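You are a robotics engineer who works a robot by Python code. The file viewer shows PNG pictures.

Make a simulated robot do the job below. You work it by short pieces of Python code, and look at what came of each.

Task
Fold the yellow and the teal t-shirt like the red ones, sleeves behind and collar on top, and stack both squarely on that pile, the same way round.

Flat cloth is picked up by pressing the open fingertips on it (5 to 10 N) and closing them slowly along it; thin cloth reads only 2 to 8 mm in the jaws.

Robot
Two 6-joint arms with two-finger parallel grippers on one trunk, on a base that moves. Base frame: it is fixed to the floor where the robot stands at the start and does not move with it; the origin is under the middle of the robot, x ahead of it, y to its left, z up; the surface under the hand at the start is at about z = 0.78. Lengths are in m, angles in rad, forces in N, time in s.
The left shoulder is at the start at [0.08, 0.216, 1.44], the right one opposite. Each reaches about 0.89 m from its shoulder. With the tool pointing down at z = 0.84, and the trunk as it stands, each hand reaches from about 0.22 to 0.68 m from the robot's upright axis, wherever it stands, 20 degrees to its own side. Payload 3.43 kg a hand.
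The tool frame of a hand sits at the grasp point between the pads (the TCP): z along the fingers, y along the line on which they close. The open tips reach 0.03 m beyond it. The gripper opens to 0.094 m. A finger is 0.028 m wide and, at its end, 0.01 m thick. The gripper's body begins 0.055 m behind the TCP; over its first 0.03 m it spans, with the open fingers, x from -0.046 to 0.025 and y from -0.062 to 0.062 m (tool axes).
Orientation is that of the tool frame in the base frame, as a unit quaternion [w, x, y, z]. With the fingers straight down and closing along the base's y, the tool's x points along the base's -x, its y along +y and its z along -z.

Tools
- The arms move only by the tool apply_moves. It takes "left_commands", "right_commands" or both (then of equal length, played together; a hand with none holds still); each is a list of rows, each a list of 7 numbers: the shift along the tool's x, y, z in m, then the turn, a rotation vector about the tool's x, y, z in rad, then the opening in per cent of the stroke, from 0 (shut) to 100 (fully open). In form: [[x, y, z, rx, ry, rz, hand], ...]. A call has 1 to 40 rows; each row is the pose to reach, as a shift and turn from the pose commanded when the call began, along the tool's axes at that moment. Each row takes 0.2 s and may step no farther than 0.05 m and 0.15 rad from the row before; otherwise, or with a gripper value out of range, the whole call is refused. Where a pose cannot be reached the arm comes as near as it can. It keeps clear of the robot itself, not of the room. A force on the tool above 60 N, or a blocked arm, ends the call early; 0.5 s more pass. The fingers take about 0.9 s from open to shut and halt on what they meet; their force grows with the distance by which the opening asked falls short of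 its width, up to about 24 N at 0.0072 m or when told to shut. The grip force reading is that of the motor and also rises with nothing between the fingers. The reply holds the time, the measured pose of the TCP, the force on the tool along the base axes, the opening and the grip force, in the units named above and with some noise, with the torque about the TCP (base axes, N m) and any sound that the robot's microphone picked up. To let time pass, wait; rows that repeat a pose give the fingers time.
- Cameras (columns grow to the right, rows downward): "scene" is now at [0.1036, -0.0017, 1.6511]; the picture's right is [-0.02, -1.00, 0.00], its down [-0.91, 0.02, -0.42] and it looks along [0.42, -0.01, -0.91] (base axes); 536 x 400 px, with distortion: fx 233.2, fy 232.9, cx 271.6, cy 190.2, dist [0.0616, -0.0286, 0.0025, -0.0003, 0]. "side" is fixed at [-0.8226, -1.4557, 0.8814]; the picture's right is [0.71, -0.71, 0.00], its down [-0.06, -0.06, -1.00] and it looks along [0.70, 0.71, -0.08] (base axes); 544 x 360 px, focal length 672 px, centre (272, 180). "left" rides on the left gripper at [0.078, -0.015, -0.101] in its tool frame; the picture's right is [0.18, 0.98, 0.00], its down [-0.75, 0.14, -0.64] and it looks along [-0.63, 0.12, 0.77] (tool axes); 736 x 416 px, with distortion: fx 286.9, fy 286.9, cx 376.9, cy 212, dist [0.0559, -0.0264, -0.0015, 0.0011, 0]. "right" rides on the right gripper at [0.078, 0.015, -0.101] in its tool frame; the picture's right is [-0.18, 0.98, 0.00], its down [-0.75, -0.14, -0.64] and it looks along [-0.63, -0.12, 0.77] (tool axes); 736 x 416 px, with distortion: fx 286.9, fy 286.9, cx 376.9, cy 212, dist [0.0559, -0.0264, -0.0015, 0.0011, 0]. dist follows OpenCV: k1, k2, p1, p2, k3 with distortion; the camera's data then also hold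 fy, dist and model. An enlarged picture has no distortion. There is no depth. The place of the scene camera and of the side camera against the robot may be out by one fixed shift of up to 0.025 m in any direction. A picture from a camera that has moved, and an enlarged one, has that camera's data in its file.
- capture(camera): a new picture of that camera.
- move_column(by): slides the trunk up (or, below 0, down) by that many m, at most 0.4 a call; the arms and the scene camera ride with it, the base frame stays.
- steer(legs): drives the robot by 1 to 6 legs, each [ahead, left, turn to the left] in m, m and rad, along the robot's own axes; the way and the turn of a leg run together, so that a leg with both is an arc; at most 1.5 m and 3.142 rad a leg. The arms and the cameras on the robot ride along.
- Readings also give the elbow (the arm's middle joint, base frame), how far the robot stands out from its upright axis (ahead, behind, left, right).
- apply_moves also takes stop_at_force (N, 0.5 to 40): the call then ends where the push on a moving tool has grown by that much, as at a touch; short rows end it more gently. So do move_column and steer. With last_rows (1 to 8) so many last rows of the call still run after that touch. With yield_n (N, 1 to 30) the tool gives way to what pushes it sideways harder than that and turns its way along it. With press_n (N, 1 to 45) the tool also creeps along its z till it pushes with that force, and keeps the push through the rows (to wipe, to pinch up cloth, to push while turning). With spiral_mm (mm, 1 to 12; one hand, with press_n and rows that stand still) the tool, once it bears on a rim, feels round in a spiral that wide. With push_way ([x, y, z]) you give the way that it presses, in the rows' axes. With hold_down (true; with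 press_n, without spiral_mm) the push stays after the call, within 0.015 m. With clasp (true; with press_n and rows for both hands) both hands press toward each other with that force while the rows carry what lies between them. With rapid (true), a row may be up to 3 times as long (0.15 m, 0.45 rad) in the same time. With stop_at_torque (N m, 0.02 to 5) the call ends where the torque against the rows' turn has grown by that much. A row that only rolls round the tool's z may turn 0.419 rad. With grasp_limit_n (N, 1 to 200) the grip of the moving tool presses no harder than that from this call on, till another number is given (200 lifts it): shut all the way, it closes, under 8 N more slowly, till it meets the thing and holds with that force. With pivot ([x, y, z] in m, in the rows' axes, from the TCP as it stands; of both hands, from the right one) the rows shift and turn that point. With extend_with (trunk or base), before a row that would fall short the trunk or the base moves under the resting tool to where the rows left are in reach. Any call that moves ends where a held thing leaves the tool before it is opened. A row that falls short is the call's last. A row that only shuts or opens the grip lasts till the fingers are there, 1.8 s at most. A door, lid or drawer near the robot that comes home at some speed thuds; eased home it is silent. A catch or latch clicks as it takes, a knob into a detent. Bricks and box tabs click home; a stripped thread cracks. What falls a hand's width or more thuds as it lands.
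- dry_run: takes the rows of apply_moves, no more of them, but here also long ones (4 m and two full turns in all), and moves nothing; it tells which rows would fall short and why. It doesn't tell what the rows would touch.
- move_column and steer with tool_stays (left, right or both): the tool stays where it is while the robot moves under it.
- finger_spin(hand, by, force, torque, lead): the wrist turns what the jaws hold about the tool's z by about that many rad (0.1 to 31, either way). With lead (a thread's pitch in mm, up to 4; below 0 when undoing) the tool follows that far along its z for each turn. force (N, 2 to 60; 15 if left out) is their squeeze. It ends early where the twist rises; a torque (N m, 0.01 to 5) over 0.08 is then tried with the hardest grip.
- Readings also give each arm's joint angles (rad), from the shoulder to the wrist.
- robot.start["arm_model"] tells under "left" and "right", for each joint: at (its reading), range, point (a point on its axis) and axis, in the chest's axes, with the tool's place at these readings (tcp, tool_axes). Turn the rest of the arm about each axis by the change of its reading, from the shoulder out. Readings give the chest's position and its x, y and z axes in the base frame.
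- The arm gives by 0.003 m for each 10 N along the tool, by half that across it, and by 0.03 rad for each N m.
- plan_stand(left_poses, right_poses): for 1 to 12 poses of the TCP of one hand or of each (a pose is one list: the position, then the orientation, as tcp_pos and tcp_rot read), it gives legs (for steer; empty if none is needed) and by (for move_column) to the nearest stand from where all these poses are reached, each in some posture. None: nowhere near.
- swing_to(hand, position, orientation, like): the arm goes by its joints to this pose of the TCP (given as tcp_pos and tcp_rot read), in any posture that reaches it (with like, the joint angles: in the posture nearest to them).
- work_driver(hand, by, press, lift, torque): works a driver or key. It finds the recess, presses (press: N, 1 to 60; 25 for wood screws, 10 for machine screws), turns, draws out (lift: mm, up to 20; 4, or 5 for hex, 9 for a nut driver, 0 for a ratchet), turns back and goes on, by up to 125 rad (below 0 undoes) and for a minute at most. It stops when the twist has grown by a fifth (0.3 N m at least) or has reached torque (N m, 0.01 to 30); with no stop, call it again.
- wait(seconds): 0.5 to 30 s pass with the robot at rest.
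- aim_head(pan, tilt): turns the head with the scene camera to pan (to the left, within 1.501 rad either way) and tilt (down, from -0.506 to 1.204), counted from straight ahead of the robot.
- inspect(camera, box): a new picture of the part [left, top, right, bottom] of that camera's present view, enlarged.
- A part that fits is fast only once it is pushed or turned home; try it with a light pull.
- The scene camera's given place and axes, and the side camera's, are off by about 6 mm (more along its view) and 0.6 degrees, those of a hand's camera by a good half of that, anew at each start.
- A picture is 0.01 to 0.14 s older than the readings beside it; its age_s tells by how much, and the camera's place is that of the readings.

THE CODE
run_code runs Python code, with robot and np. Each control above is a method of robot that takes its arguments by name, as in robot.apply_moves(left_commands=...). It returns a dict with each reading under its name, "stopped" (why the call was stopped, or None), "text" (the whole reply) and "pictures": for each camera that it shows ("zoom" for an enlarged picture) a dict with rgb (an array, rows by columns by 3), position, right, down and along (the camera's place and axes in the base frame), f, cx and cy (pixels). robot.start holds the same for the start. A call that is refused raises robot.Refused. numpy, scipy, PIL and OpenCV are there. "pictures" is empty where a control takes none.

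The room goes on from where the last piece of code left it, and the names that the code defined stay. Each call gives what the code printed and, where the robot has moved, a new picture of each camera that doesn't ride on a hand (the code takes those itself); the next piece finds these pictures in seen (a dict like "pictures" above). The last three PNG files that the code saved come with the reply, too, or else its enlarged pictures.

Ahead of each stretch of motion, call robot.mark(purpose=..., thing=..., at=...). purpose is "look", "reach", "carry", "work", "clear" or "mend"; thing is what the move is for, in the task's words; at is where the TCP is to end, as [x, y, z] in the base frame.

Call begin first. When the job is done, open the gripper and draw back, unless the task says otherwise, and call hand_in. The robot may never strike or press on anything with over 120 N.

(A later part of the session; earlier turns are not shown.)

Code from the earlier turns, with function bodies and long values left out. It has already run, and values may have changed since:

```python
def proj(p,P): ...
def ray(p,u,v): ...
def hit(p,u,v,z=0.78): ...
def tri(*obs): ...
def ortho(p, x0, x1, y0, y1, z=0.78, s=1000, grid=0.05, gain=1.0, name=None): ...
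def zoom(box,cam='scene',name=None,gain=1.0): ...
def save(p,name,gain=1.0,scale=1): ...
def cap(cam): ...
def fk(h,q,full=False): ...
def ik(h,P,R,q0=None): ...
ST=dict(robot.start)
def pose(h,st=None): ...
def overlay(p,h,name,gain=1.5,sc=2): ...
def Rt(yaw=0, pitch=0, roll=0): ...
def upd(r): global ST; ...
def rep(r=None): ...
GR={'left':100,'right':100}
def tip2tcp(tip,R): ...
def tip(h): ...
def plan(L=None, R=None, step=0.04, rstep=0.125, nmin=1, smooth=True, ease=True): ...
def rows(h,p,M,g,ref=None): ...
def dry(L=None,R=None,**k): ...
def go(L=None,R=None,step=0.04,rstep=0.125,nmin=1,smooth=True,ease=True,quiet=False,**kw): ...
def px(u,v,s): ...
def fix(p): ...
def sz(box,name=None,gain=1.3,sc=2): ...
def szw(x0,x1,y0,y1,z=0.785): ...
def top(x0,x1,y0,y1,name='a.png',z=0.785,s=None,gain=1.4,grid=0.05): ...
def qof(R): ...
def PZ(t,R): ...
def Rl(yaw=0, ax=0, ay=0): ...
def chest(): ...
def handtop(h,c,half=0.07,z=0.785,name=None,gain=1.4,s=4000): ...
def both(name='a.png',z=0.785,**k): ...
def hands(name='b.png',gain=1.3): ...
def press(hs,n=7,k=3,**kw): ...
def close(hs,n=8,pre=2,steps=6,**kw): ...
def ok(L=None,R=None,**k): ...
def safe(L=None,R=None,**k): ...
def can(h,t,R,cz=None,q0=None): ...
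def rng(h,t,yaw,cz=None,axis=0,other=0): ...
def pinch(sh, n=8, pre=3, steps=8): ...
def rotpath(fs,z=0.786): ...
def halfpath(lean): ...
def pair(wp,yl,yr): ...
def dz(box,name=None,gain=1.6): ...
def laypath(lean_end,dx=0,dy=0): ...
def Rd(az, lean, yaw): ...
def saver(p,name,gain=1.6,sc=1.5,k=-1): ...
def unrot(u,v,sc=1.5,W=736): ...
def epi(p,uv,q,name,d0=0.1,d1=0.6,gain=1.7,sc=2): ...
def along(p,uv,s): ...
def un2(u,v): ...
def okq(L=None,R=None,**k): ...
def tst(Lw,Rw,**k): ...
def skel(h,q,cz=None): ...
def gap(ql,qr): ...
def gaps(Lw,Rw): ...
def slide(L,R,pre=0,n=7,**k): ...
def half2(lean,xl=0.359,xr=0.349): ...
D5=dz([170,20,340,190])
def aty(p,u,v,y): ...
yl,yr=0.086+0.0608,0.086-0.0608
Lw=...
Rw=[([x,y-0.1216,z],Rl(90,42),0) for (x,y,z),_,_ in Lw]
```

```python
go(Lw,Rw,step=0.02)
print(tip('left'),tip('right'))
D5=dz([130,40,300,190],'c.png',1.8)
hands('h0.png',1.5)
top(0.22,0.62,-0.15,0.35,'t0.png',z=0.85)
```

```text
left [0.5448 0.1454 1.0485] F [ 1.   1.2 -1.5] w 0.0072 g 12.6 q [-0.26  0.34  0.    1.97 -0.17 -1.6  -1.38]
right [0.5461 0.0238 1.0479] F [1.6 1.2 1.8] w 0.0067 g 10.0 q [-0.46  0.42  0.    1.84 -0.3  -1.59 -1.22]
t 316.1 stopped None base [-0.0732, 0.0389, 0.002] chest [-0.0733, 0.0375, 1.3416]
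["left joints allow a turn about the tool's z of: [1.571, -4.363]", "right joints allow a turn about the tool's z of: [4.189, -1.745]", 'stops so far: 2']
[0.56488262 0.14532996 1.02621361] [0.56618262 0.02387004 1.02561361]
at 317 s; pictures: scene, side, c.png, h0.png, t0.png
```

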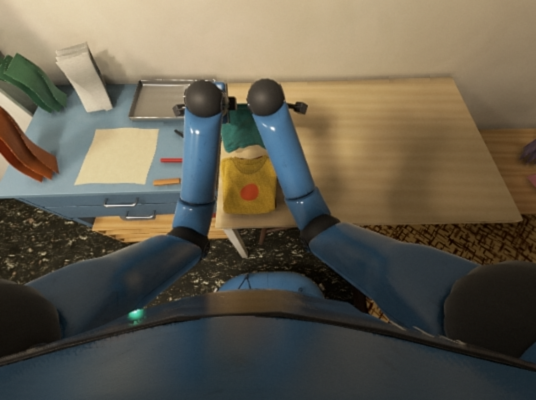

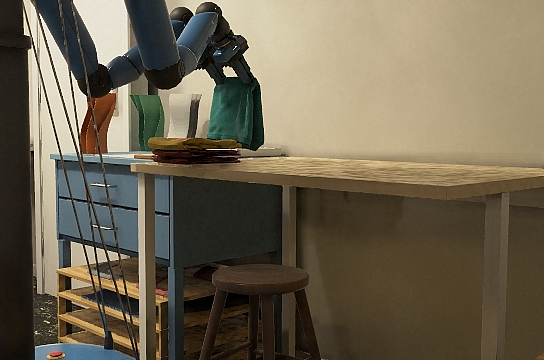

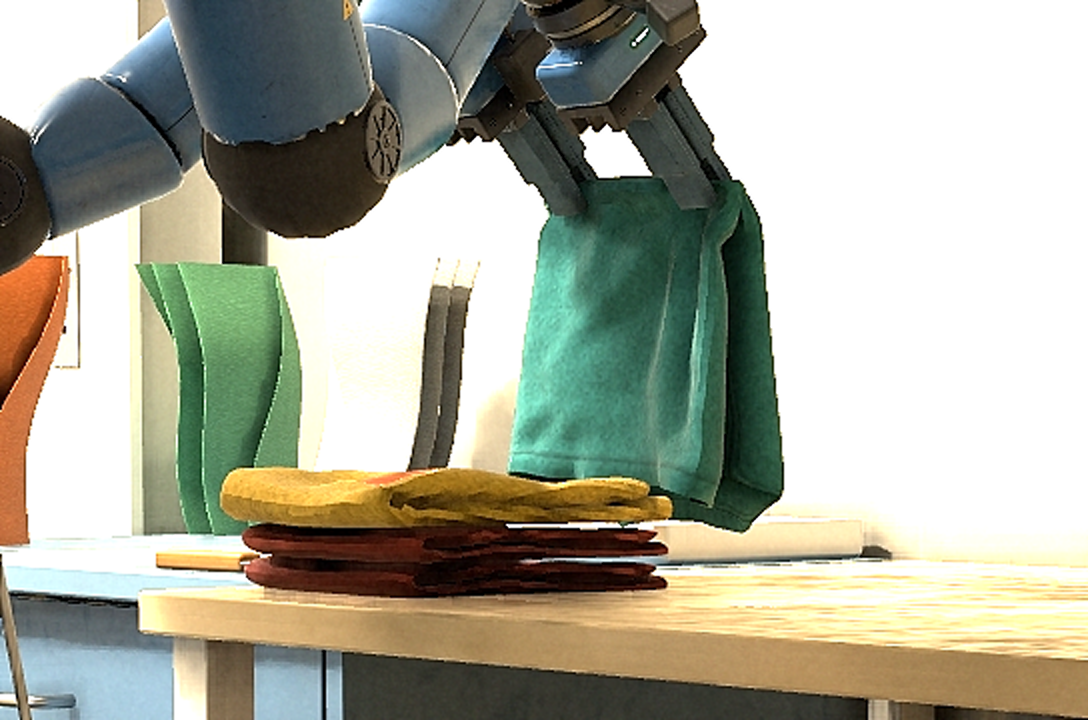

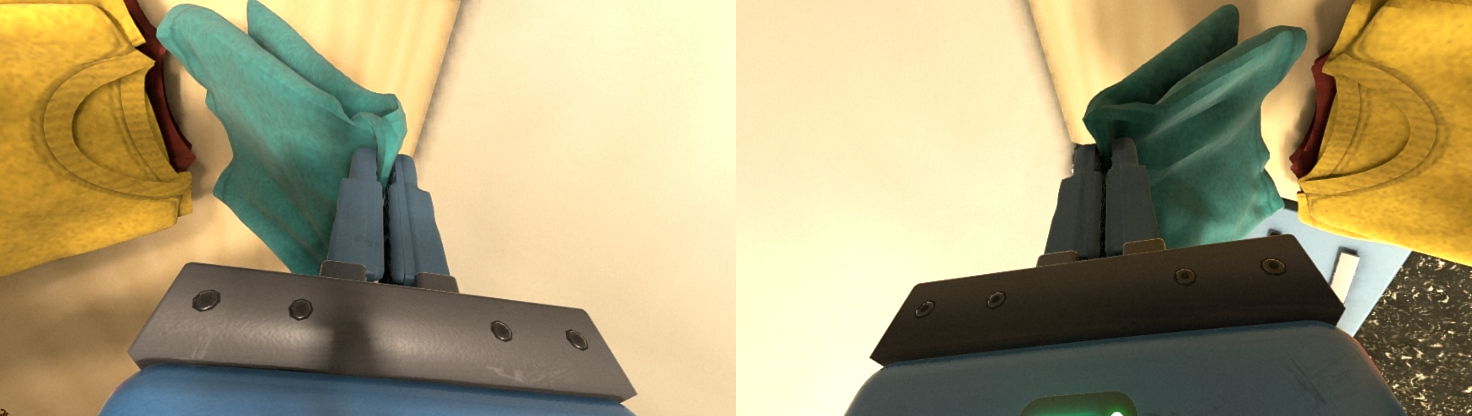

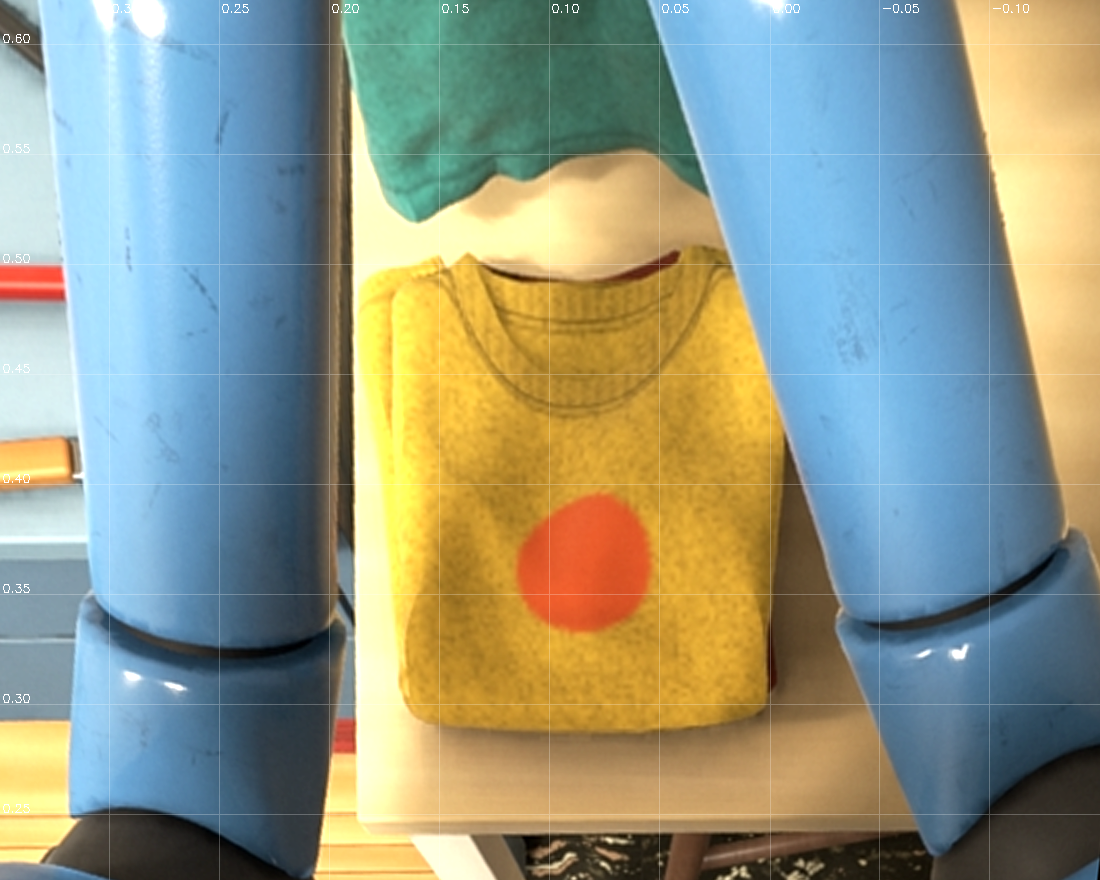

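```python
robot.mark(purpose='carry',thing='teal t-shirt',at=[0.305,0.147,0.897])
yl,yr=0.0855+0.0608,0.0855-0.0608
Lw,Rw=pair([(0.53,1.019,42,0),(0.485,1.012,42,0),(0.445,0.993,42,0),(0.415,0.975,42,0)],yl,yr)
safe(Lw,Rw,step=0.016)
print(tip('left'),tip('right'))
D5=dz([130,70,270,180],'c.png',1.8)
hands('h0.png',1.5)
```

```text
left [0.3948 0.1465 0.9979] F [ 0.5 -0.2 -0.8] w 0.0072 g 13.1 q [-0.41 -0.09  0.    2.35 -0.27 -1.57 -1.26]
right [0.394  0.026  0.9979] F [3.5 0.8 2.4] w 0.0067 g 10.0 q [-0.68  0.04  0.    2.2  -0.44 -1.63 -1.05]
t 319.8 stopped None base [-0.0732, 0.0389, 0.002] chest [-0.0737, 0.0375, 1.3416]
["left joints allow a turn about the tool's z of: [1.745, -4.189]", "right joints allow a turn about the tool's z of: [4.014, -1.92]", 'stops so far: 2']
[0.41488244 0.14660047 0.97561356] [0.41404168 0.02587527 0.97557702]
at 320 s; pictures: scene, side, c.png, h0.png
```

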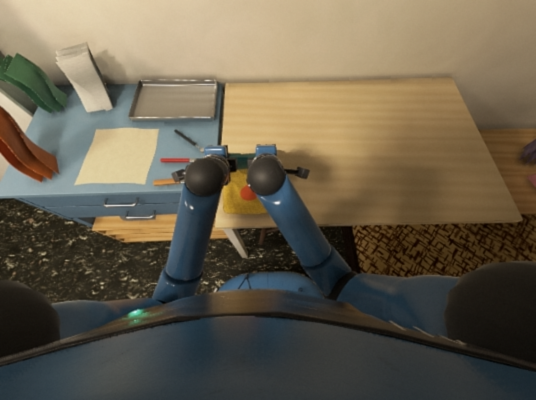

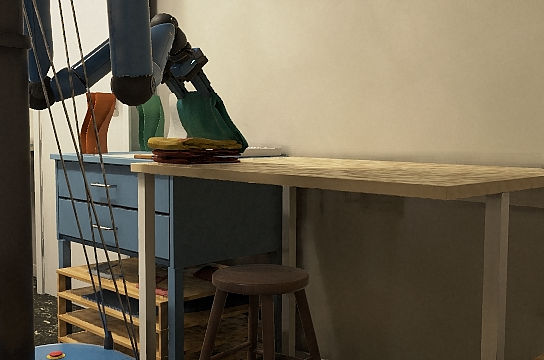

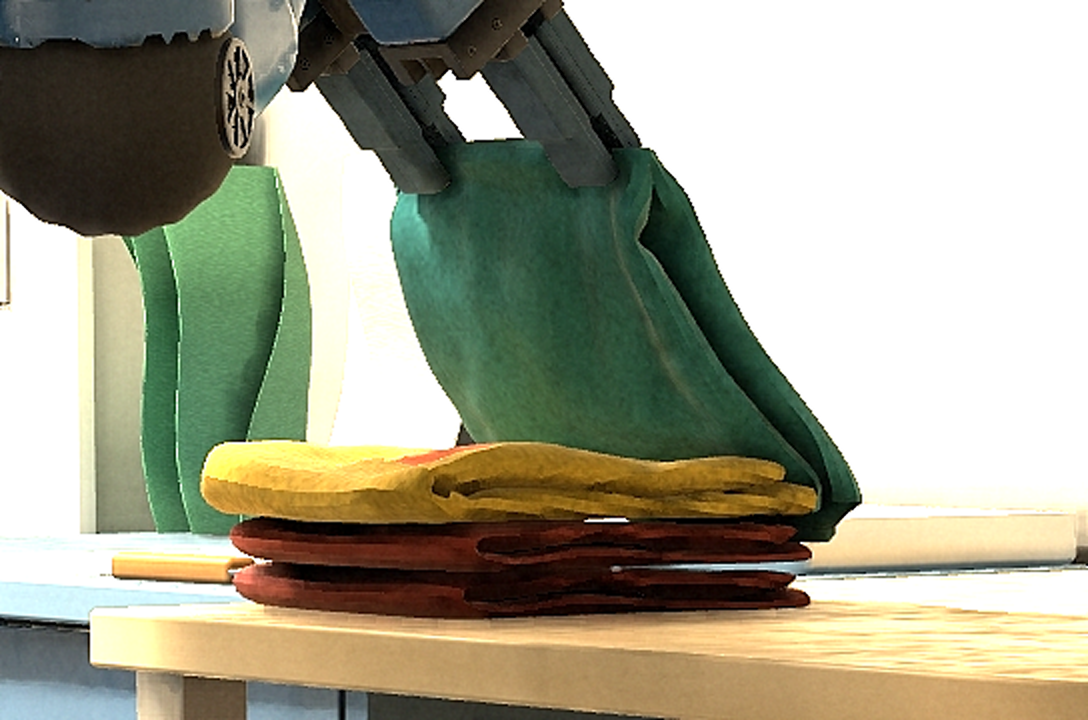

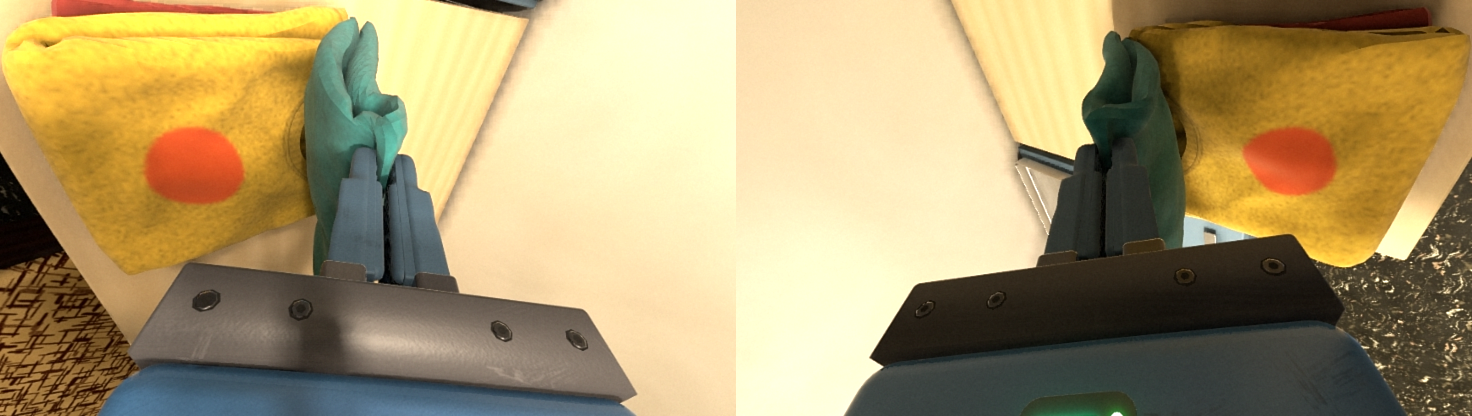

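```python
Lw,Rw=pair([(0.385,0.953,43,0),(0.36,0.928,44,0),(0.341,0.90,46,0),(0.332,0.881,46,0)],yl,yr)
safe(Lw,Rw,step=0.015)
print(tip('left'),tip('right'))
D5=dz([130,90,270,180],'c.png',1.8)
hands('h0.png',1.5)
top(0.22,0.62,-0.15,0.35,'t0.png',z=0.865)
```

```text
left [0.3104 0.1463 0.9017] F [1.3 0.1 0.3] w 0.0072 g 12.8 q [-0.6  -0.45  0.    2.28 -0.45 -1.17 -0.94]
right [0.311  0.0252 0.901 ] F [1.8 1.4 3.2] w 0.0067 g 9.5 q [-0.91 -0.26  0.    2.14 -0.62 -1.36 -0.69]
t 322.2 stopped None base [-0.0732, 0.0389, 0.002] chest [-0.0735, 0.0376, 1.3416]
["left joints allow a turn about the tool's z of: [1.92, -3.84]", "right joints allow a turn about the tool's z of: [3.665, -2.269]", 'stops so far: 2']
[0.33188468 0.1463     0.88076179] [0.33253493 0.025206   0.88011348]
at 323 s; pictures: scene, side, c.png, h0.png, t0.png
```

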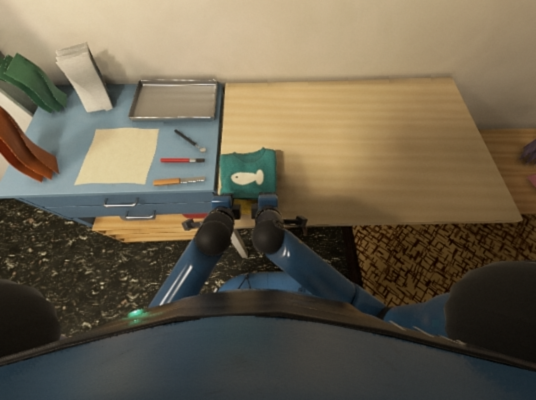

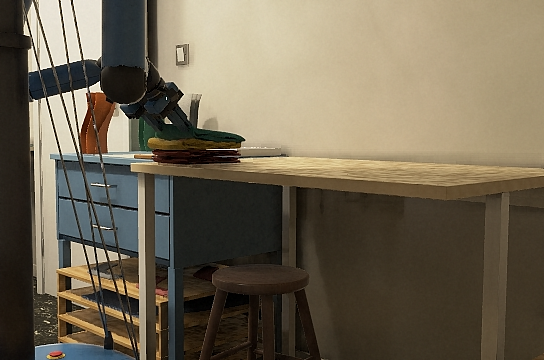

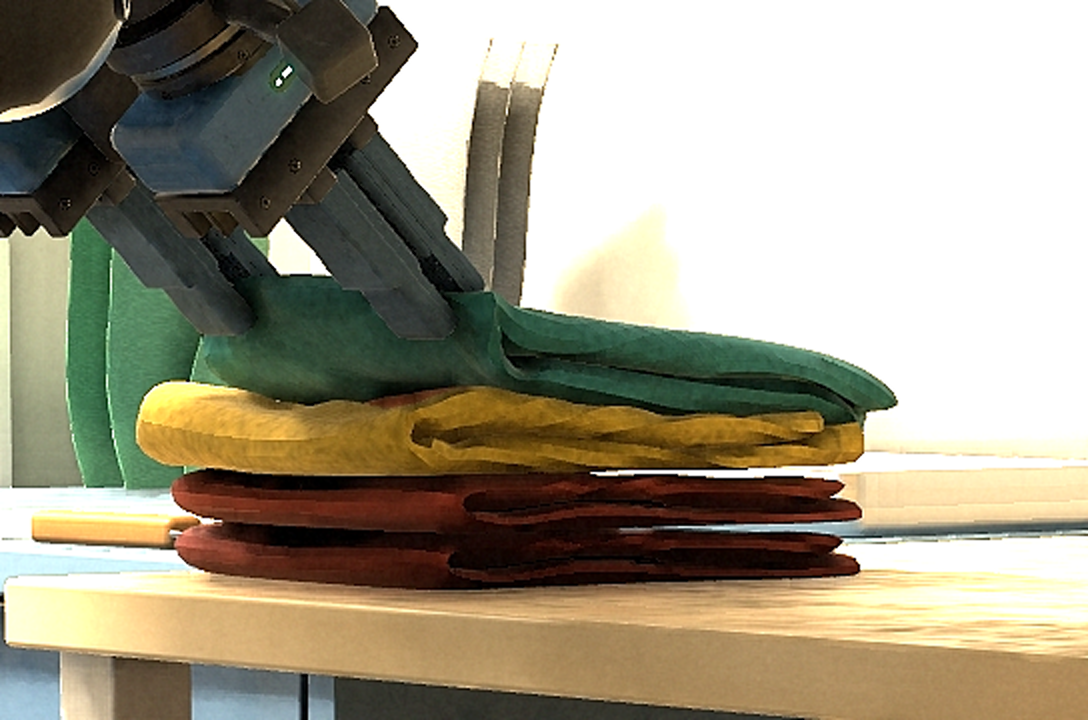

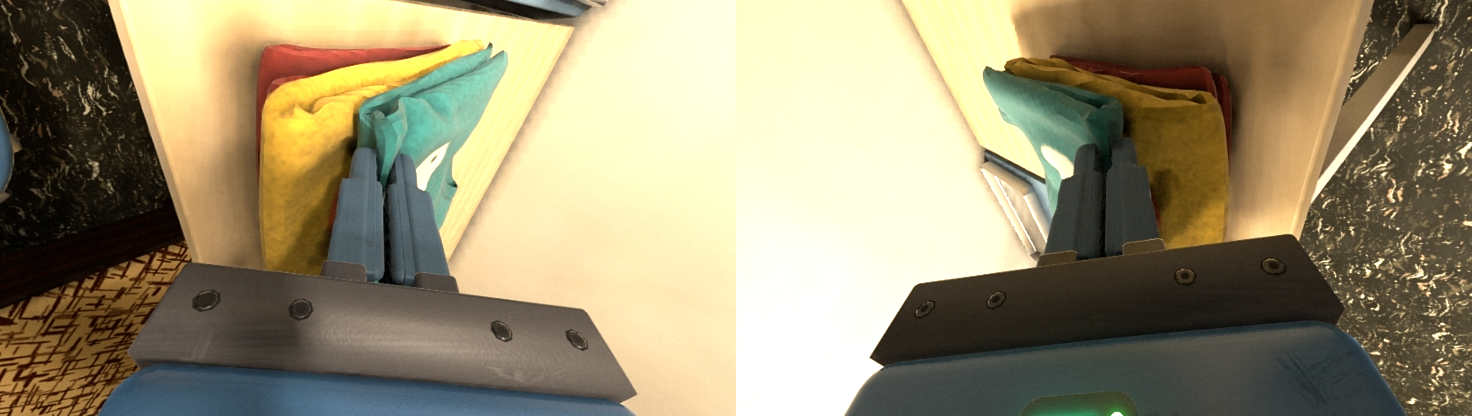

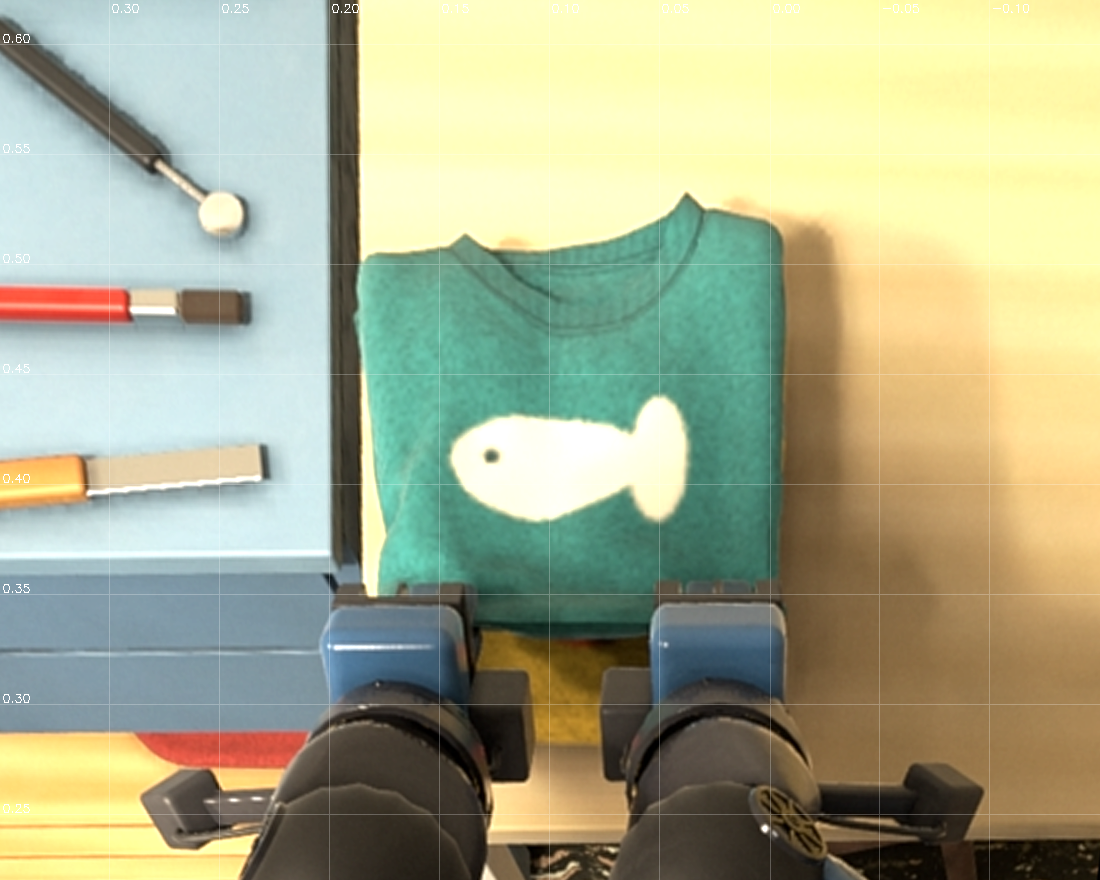

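```python
safe([([0.331,yl,0.878],Rl(-90,48),0)],[([0.324,yr,0.877],Rl(90,48),0)],step=0.01,nmin=2,quiet=True)
robot.mark(purpose='clear',thing='teal t-shirt',at=[0.26,0.146,0.935])
wp=[(0.331,0.879,48,16),(0.331,0.880,48,26),(0.330,0.881,48,28),(0.312,0.886,46,28),(0.292,0.896,42,30),(0.28,0.915,36,34)]
Lw=[([x,yl,z],Rl(-90,a),g) for x,z,a,g in wp];Rw=[([x-0.006,yr,z],Rl(90,a),g) for x,z,a,g in wp]
o=plan(Lw[3:],Rw[3:],step=0.012)
print(okq(Lw[3:],Rw[3:],step=0.012))
```

```text
(True, '')
at 323 s; pictures: scene, side
```

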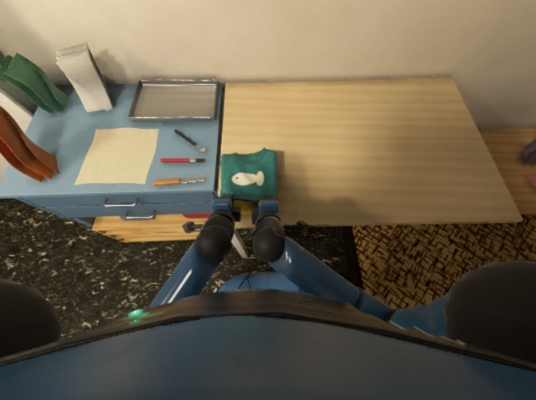

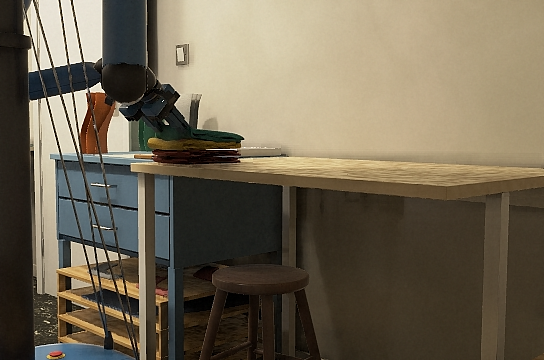

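```python
go([([0.334,yl,0.882],Rl(-90,48),33)],[([0.327,yr,0.881],Rl(90,48),33)],nmin=5,quiet=True)
wp=[(0.315,0.888,47,35),(0.295,0.899,43,37),(0.282,0.92,36,42)]
Lw=[([x,yl,z],Rl(-90,a),g) for x,z,a,g in wp];Rw=[([x-0.006,yr,z],Rl(90,a),g) for x,z,a,g in wp]
safe(Lw,Rw,step=0.012)
print(tip('left'),tip('right'))
D5=dz([130,90,270,180],'c.png',1.8)
hands('h0.png',1.5)
top(0.22,0.62,-0.15,0.35,'t0.png',z=0.865)
```

```text
left [0.2646 0.1467 0.9428] F [ 0.4  0.  -0.8] w 0.0394 g 0.1 q [-0.66 -0.46  0.    2.49 -0.37 -1.51 -0.99]
right [0.2575 0.025  0.9447] F [2.1 0.5 0. ] w 0.0396 g 0.0 q [-0.99 -0.24  0.    2.35 -0.52 -1.71 -0.76]
t 327.2 stopped None base [-0.0732, 0.0389, 0.002] chest [-0.0737, 0.0375, 1.3416]
["left joints allow a turn about the tool's z of: [1.92, -4.014]", "right joints allow a turn about the tool's z of: [3.665, -2.269]", 'stops so far: 2']
[0.28238452 0.1467006  0.91863989] [0.2750241  0.0251068  0.92035057]
at 327 s; pictures: scene, side, c.png, h0.png, t0.png
```

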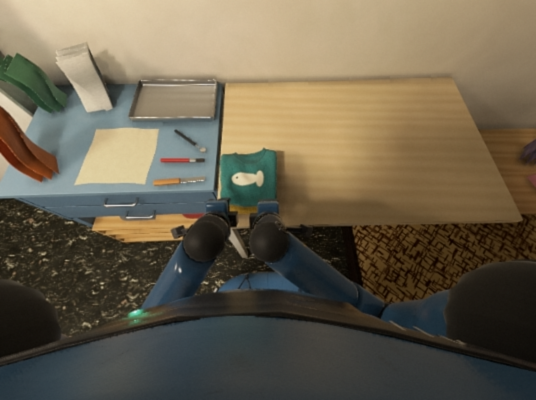

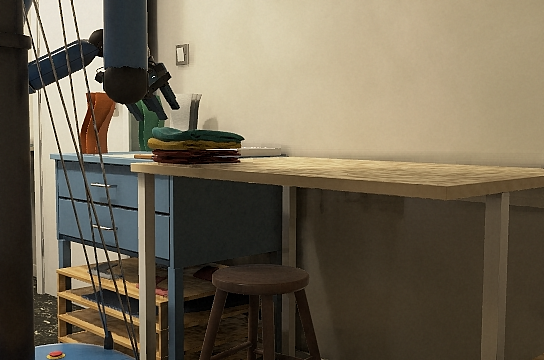

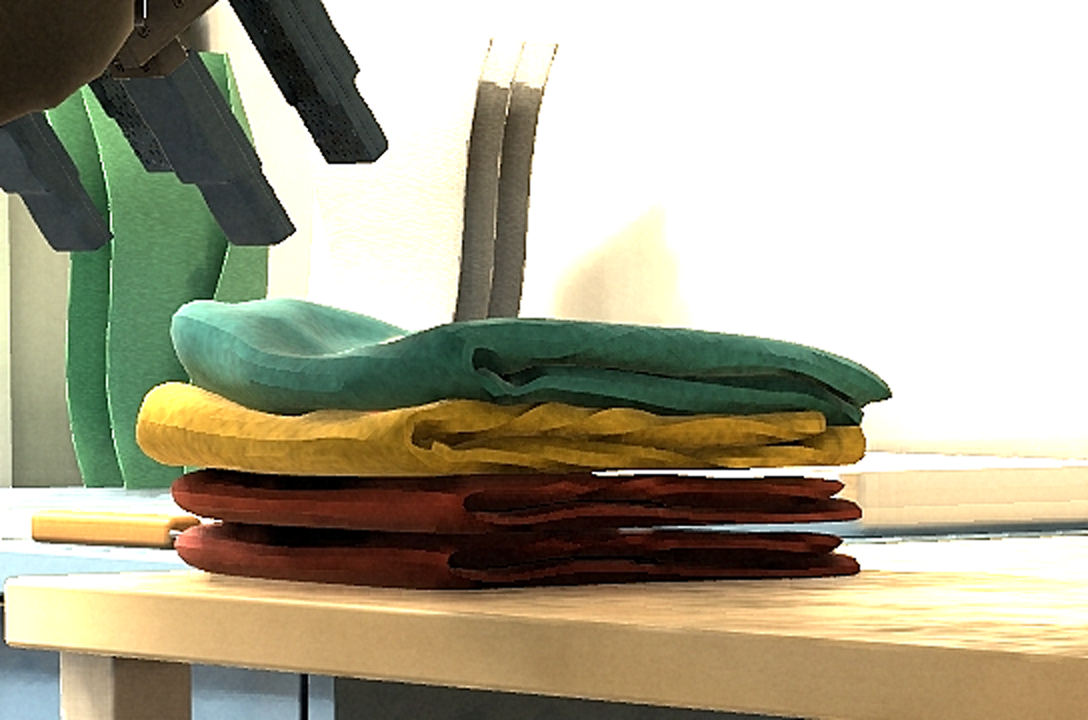

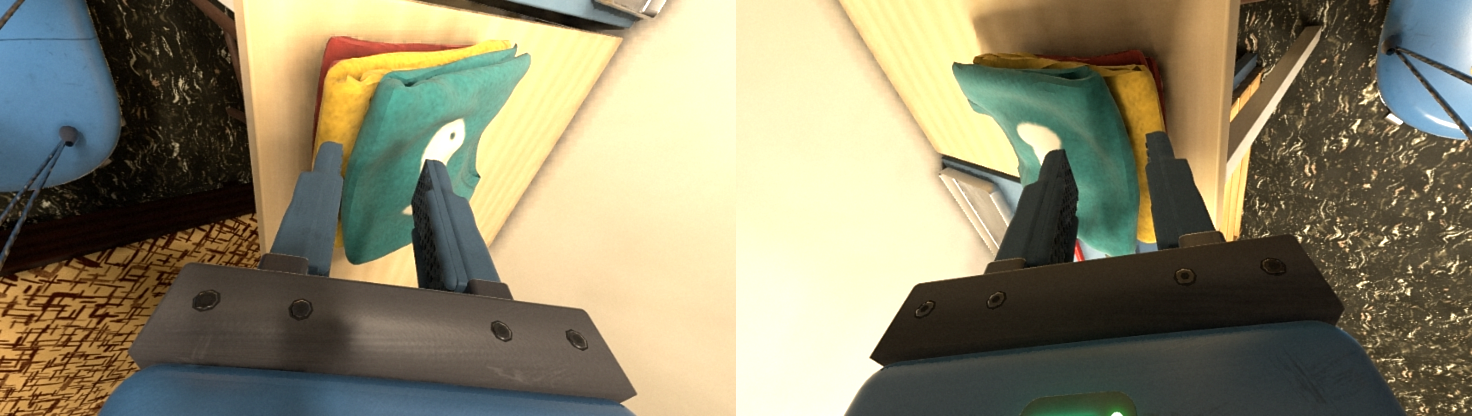

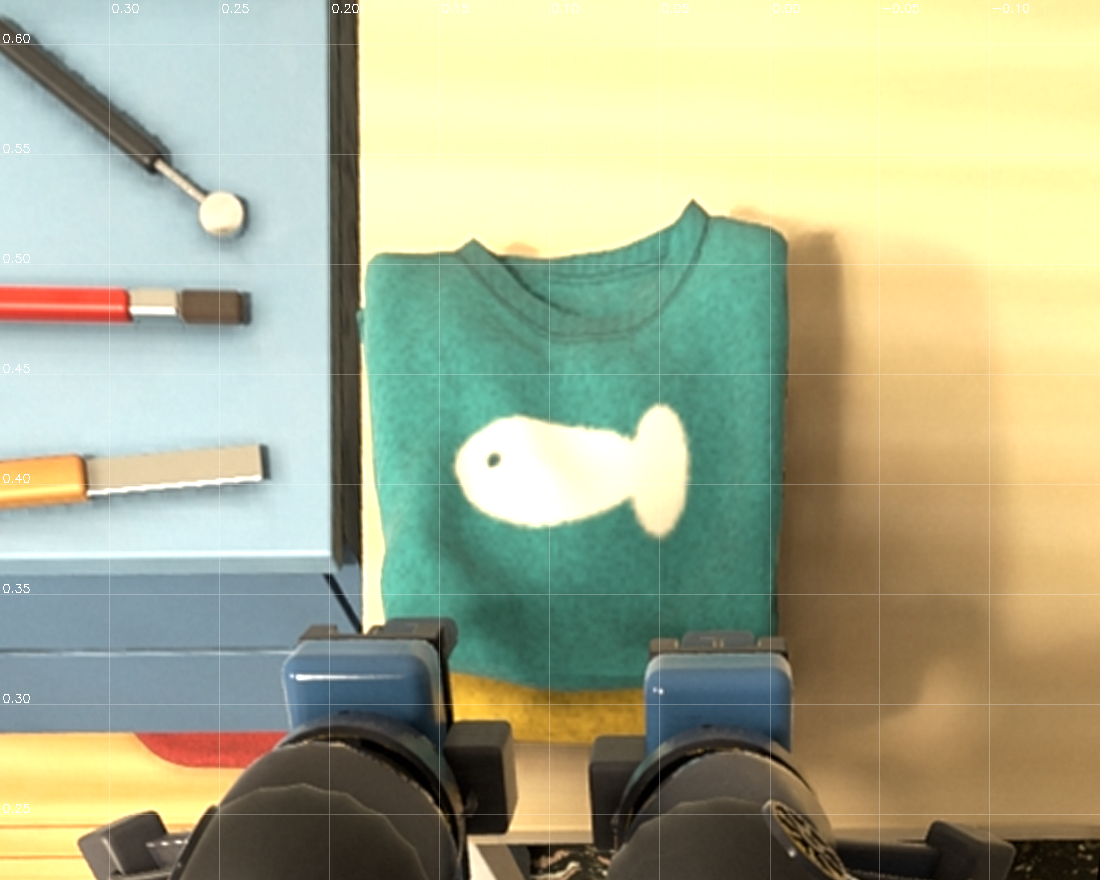

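```python
robot.mark(purpose='clear',thing='teal t-shirt',at=[0.245,0.27,1.02])
Lw=[([0.27,0.19,0.96],Rl(-90,34),70),([0.262,0.27,0.995],Rl(-90,34),100)]
Rw=[([0.268,-0.04,0.96],Rl(90,34),70),([0.262,-0.15,0.995],Rl(90,34),100)]
safe(Lw,Rw,step=0.03,nmin=6)
print(tip('left'),tip('right'))
top(0.22,0.62,-0.15,0.35,'t0.png',z=0.87)
D5=dz([135,115,260,175],'c.png',1.8)
hands('h0.png',1.4)
```

```text
left hand would fall short: row 2, 3, 4, 5, 6, 7 (row 2: joint 3 at its end (1 is at the shoulder); short by 0.017 m and 0.017 rad; the last pose is in reach with the trunk moved by 0.1 m; with extend_with the robot looks for a place from which the rows are in reach)
right hand would fall short: row 3, 4, 5, 6, 7 (row 3: joint 3 at its end (1 is at the shoulder); short by 0.006 m and 0.0 rad; the last pose is in reach with the trunk moved by 0.1 m; with extend_with the robot looks for a place from which the rows are in reach)
NOT RUN
[0.28238452 0.1467006  0.91863989] [0.2750241  0.0251068  0.92035057]
at 327 s; pictures: scene, side, t0.png, c.png, h0.png
```

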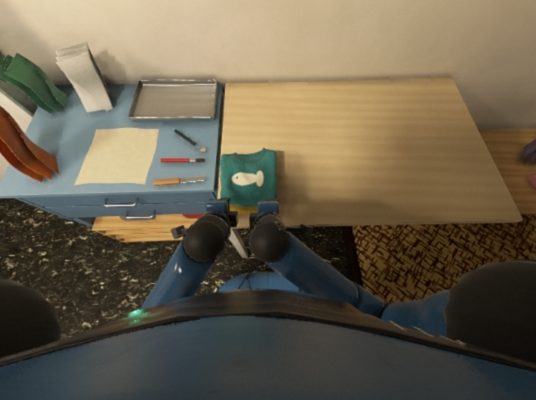

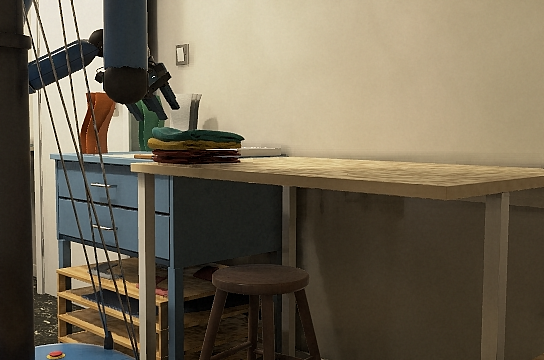

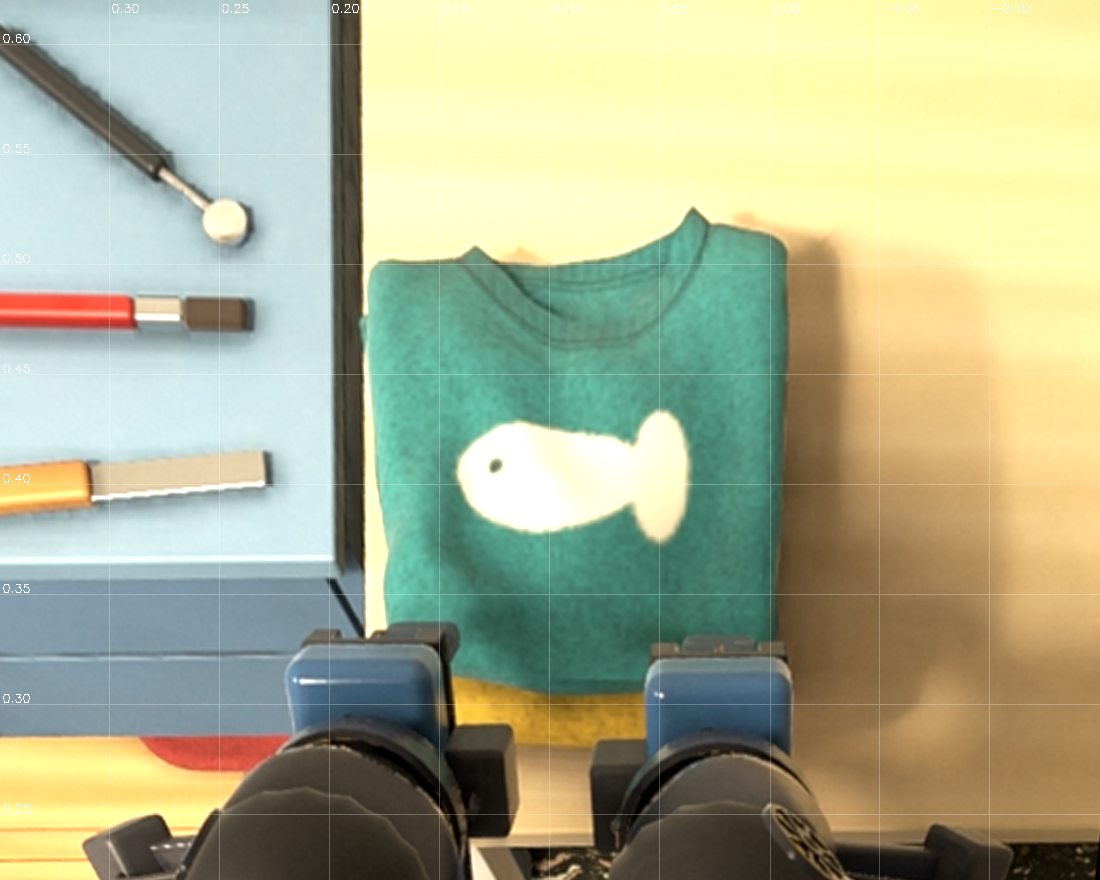

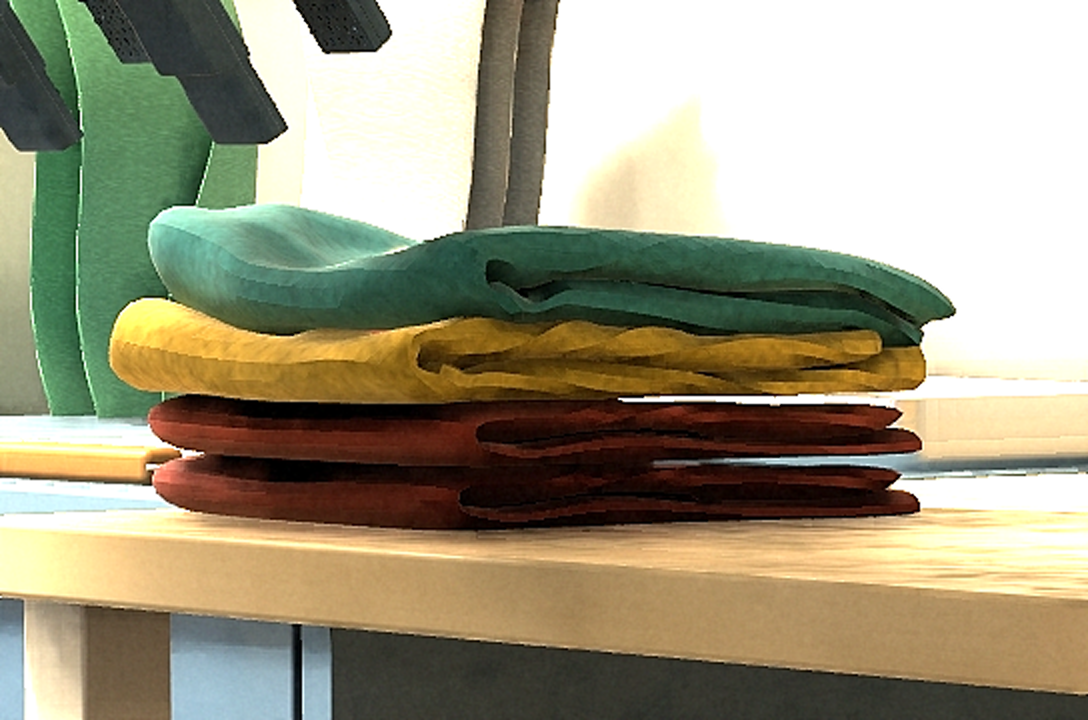

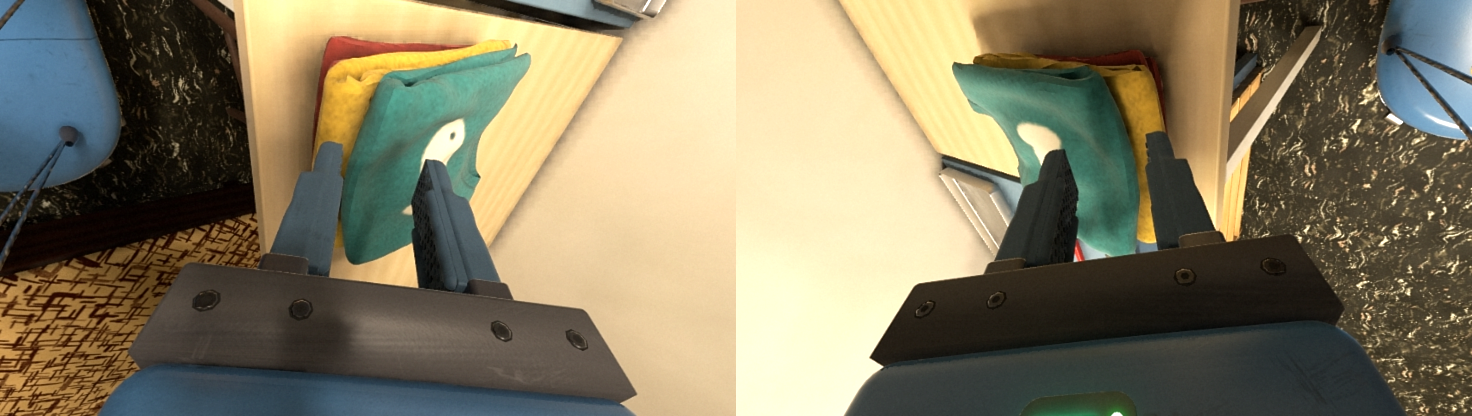

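```python
robot.mark(purpose='clear',thing='teal t-shirt',at=[0.265,0.24,1.055])
Lw=[([0.278,0.24,0.93],Rl(-90,26),100)];Rw=[([0.272,-0.11,0.93],Rl(90,26),100)]
r=safe(Lw,Rw,step=0.03,nmin=6,quiet=True)
if r is not None and not r['stopped']:
    upd(robot.move_column(by=0.10));rep()
print(tip('left'),tip('right'))
top(0.22,0.62,-0.15,0.35,'t0.png',z=0.87)
D5=dz([135,115,260,175],'c.png',1.8)
hands('h0.png',1.4)
```

```text
left hand would fall short: row 4, 5, 6 (row 4: joint 3 at its end (1 is at the shoulder); short by 0.006 m and 0.017 rad; the last pose is in reach with the trunk moved by 0.05 m; with extend_with the robot looks for a place from which the rows are in reach)
right hand would fall short: row 6 (row 6: joint 3 at its end (1 is at the shoulder); short by 0.006 m and 0.0 rad; the last pose is in reach with the trunk moved by 0.05 m; with extend_with the robot looks for a place from which the rows are in reach)
NOT RUN
[0.28238452 0.1467006  0.91863989] [0.2750241  0.0251068  0.92035057]
at 327 s; pictures: scene, side, t0.png, c.png, h0.png
```

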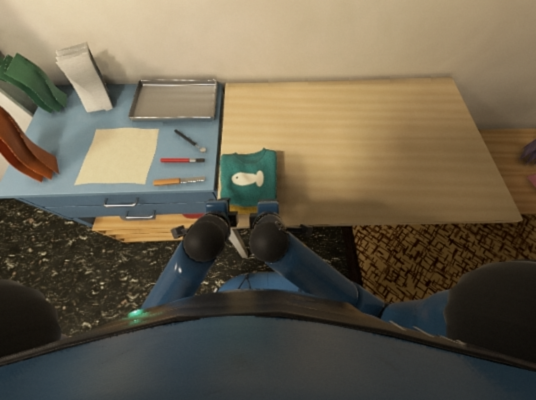

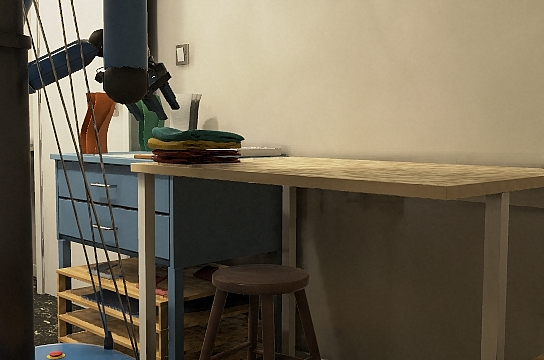

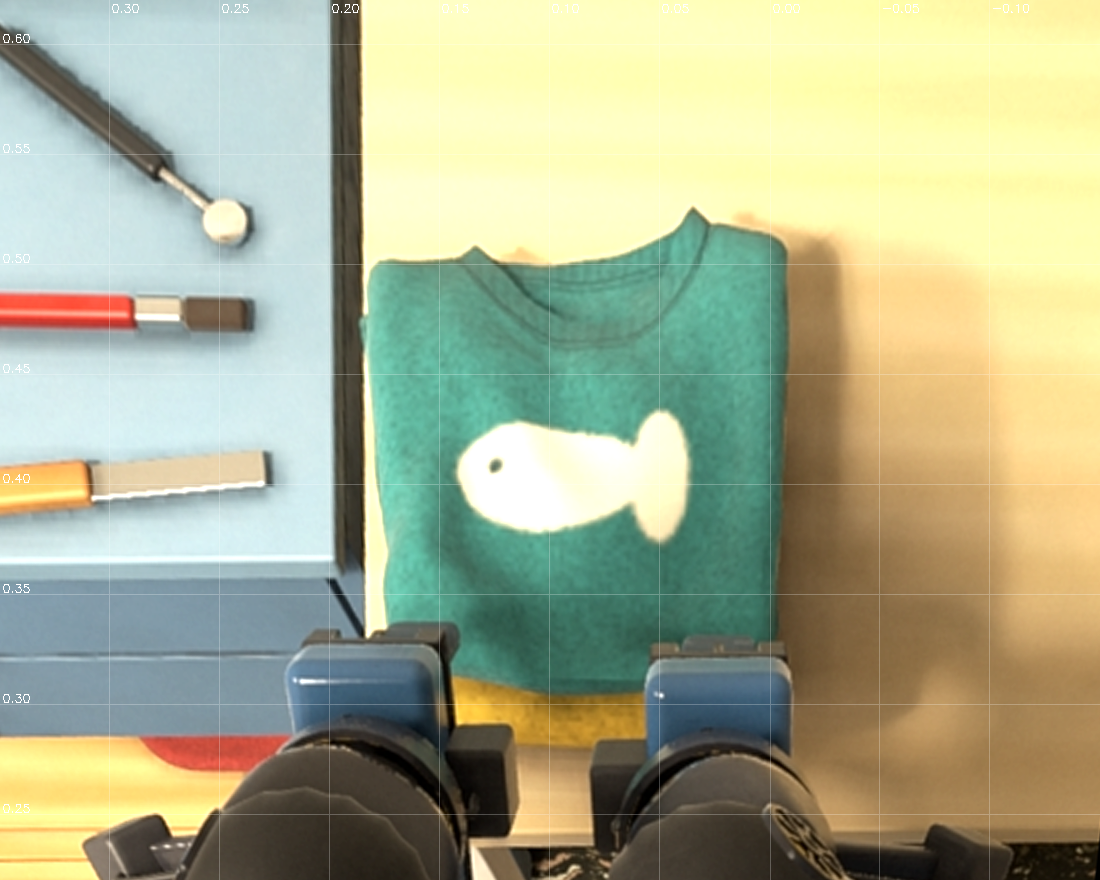

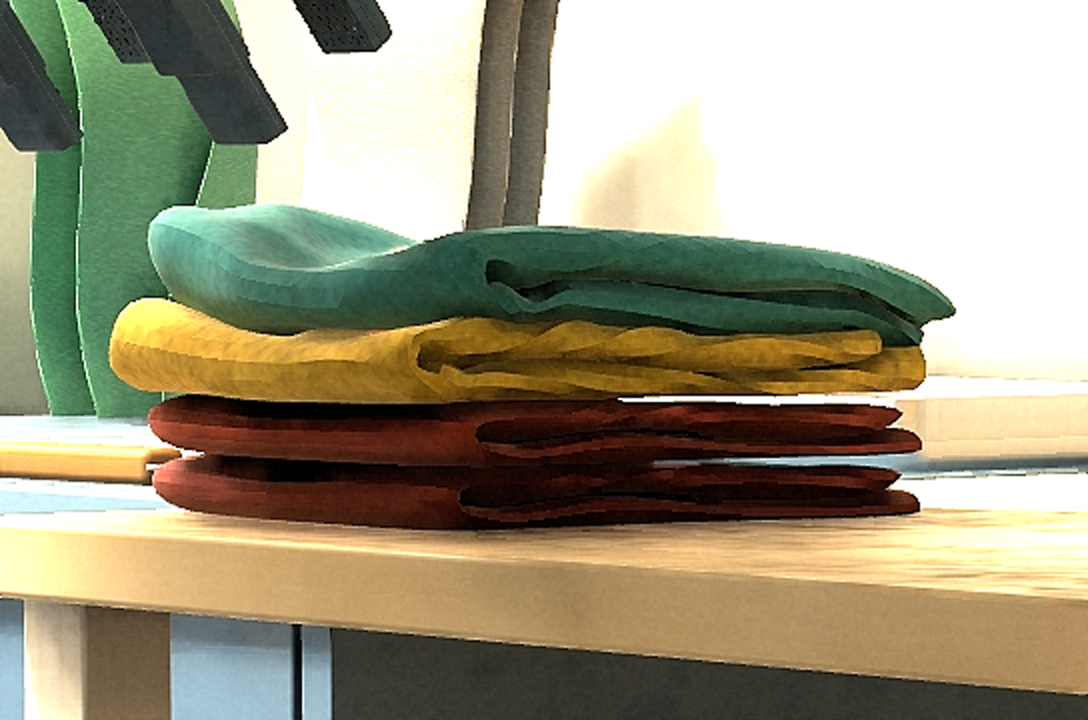

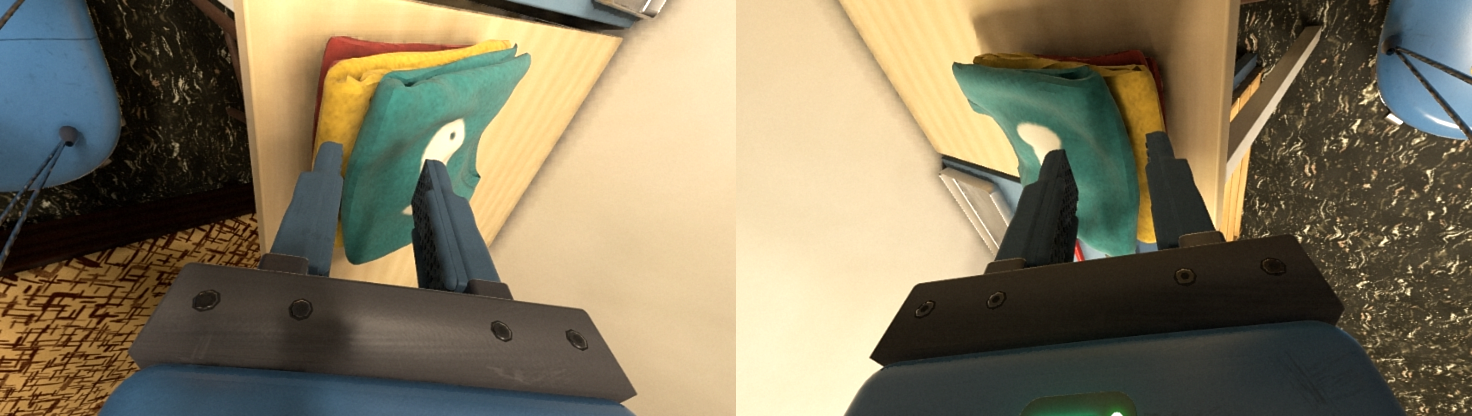

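```python
robot.mark(purpose='clear',thing='teal t-shirt',at=[0.265,0.147,1.075])
upd(robot.apply_moves(left_commands=[[0,0,0,0,0,0,100]],right_commands=[[0,0,0,0,0,0,100]]));GR['left']=GR['right']=100
upd(robot.move_column(by=0.13));rep()
print(tip('left'),tip('right'))
top(0.22,0.62,-0.15,0.35,'t0.png',z=0.87)
D5=dz([135,115,260,175],'c.png',1.8)
hands('h0.png',1.4)
```

```text
left [0.2652 0.1472 1.0725] F [ 0.2  1.3 -1.2] w 0.0941 g 0.1 q [-0.66 -0.46  0.    2.49 -0.37 -1.51 -1.  ]
right [0.2578 0.0245 1.0741] F [ 2.8 -0.1  1.1] w 0.0936 g 0.1 q [-0.99 -0.24  0.    2.35 -0.52 -1.71 -0.76]
t 330.6 stopped None base [-0.0733, 0.0389, 0.002] chest [-0.0737, 0.0375, 1.4711]
[0.2828982  0.14720084 1.04827659] [0.2753241  0.0246068  1.04975057]
at 331 s; pictures: scene, side, t0.png, c.png, h0.png
```

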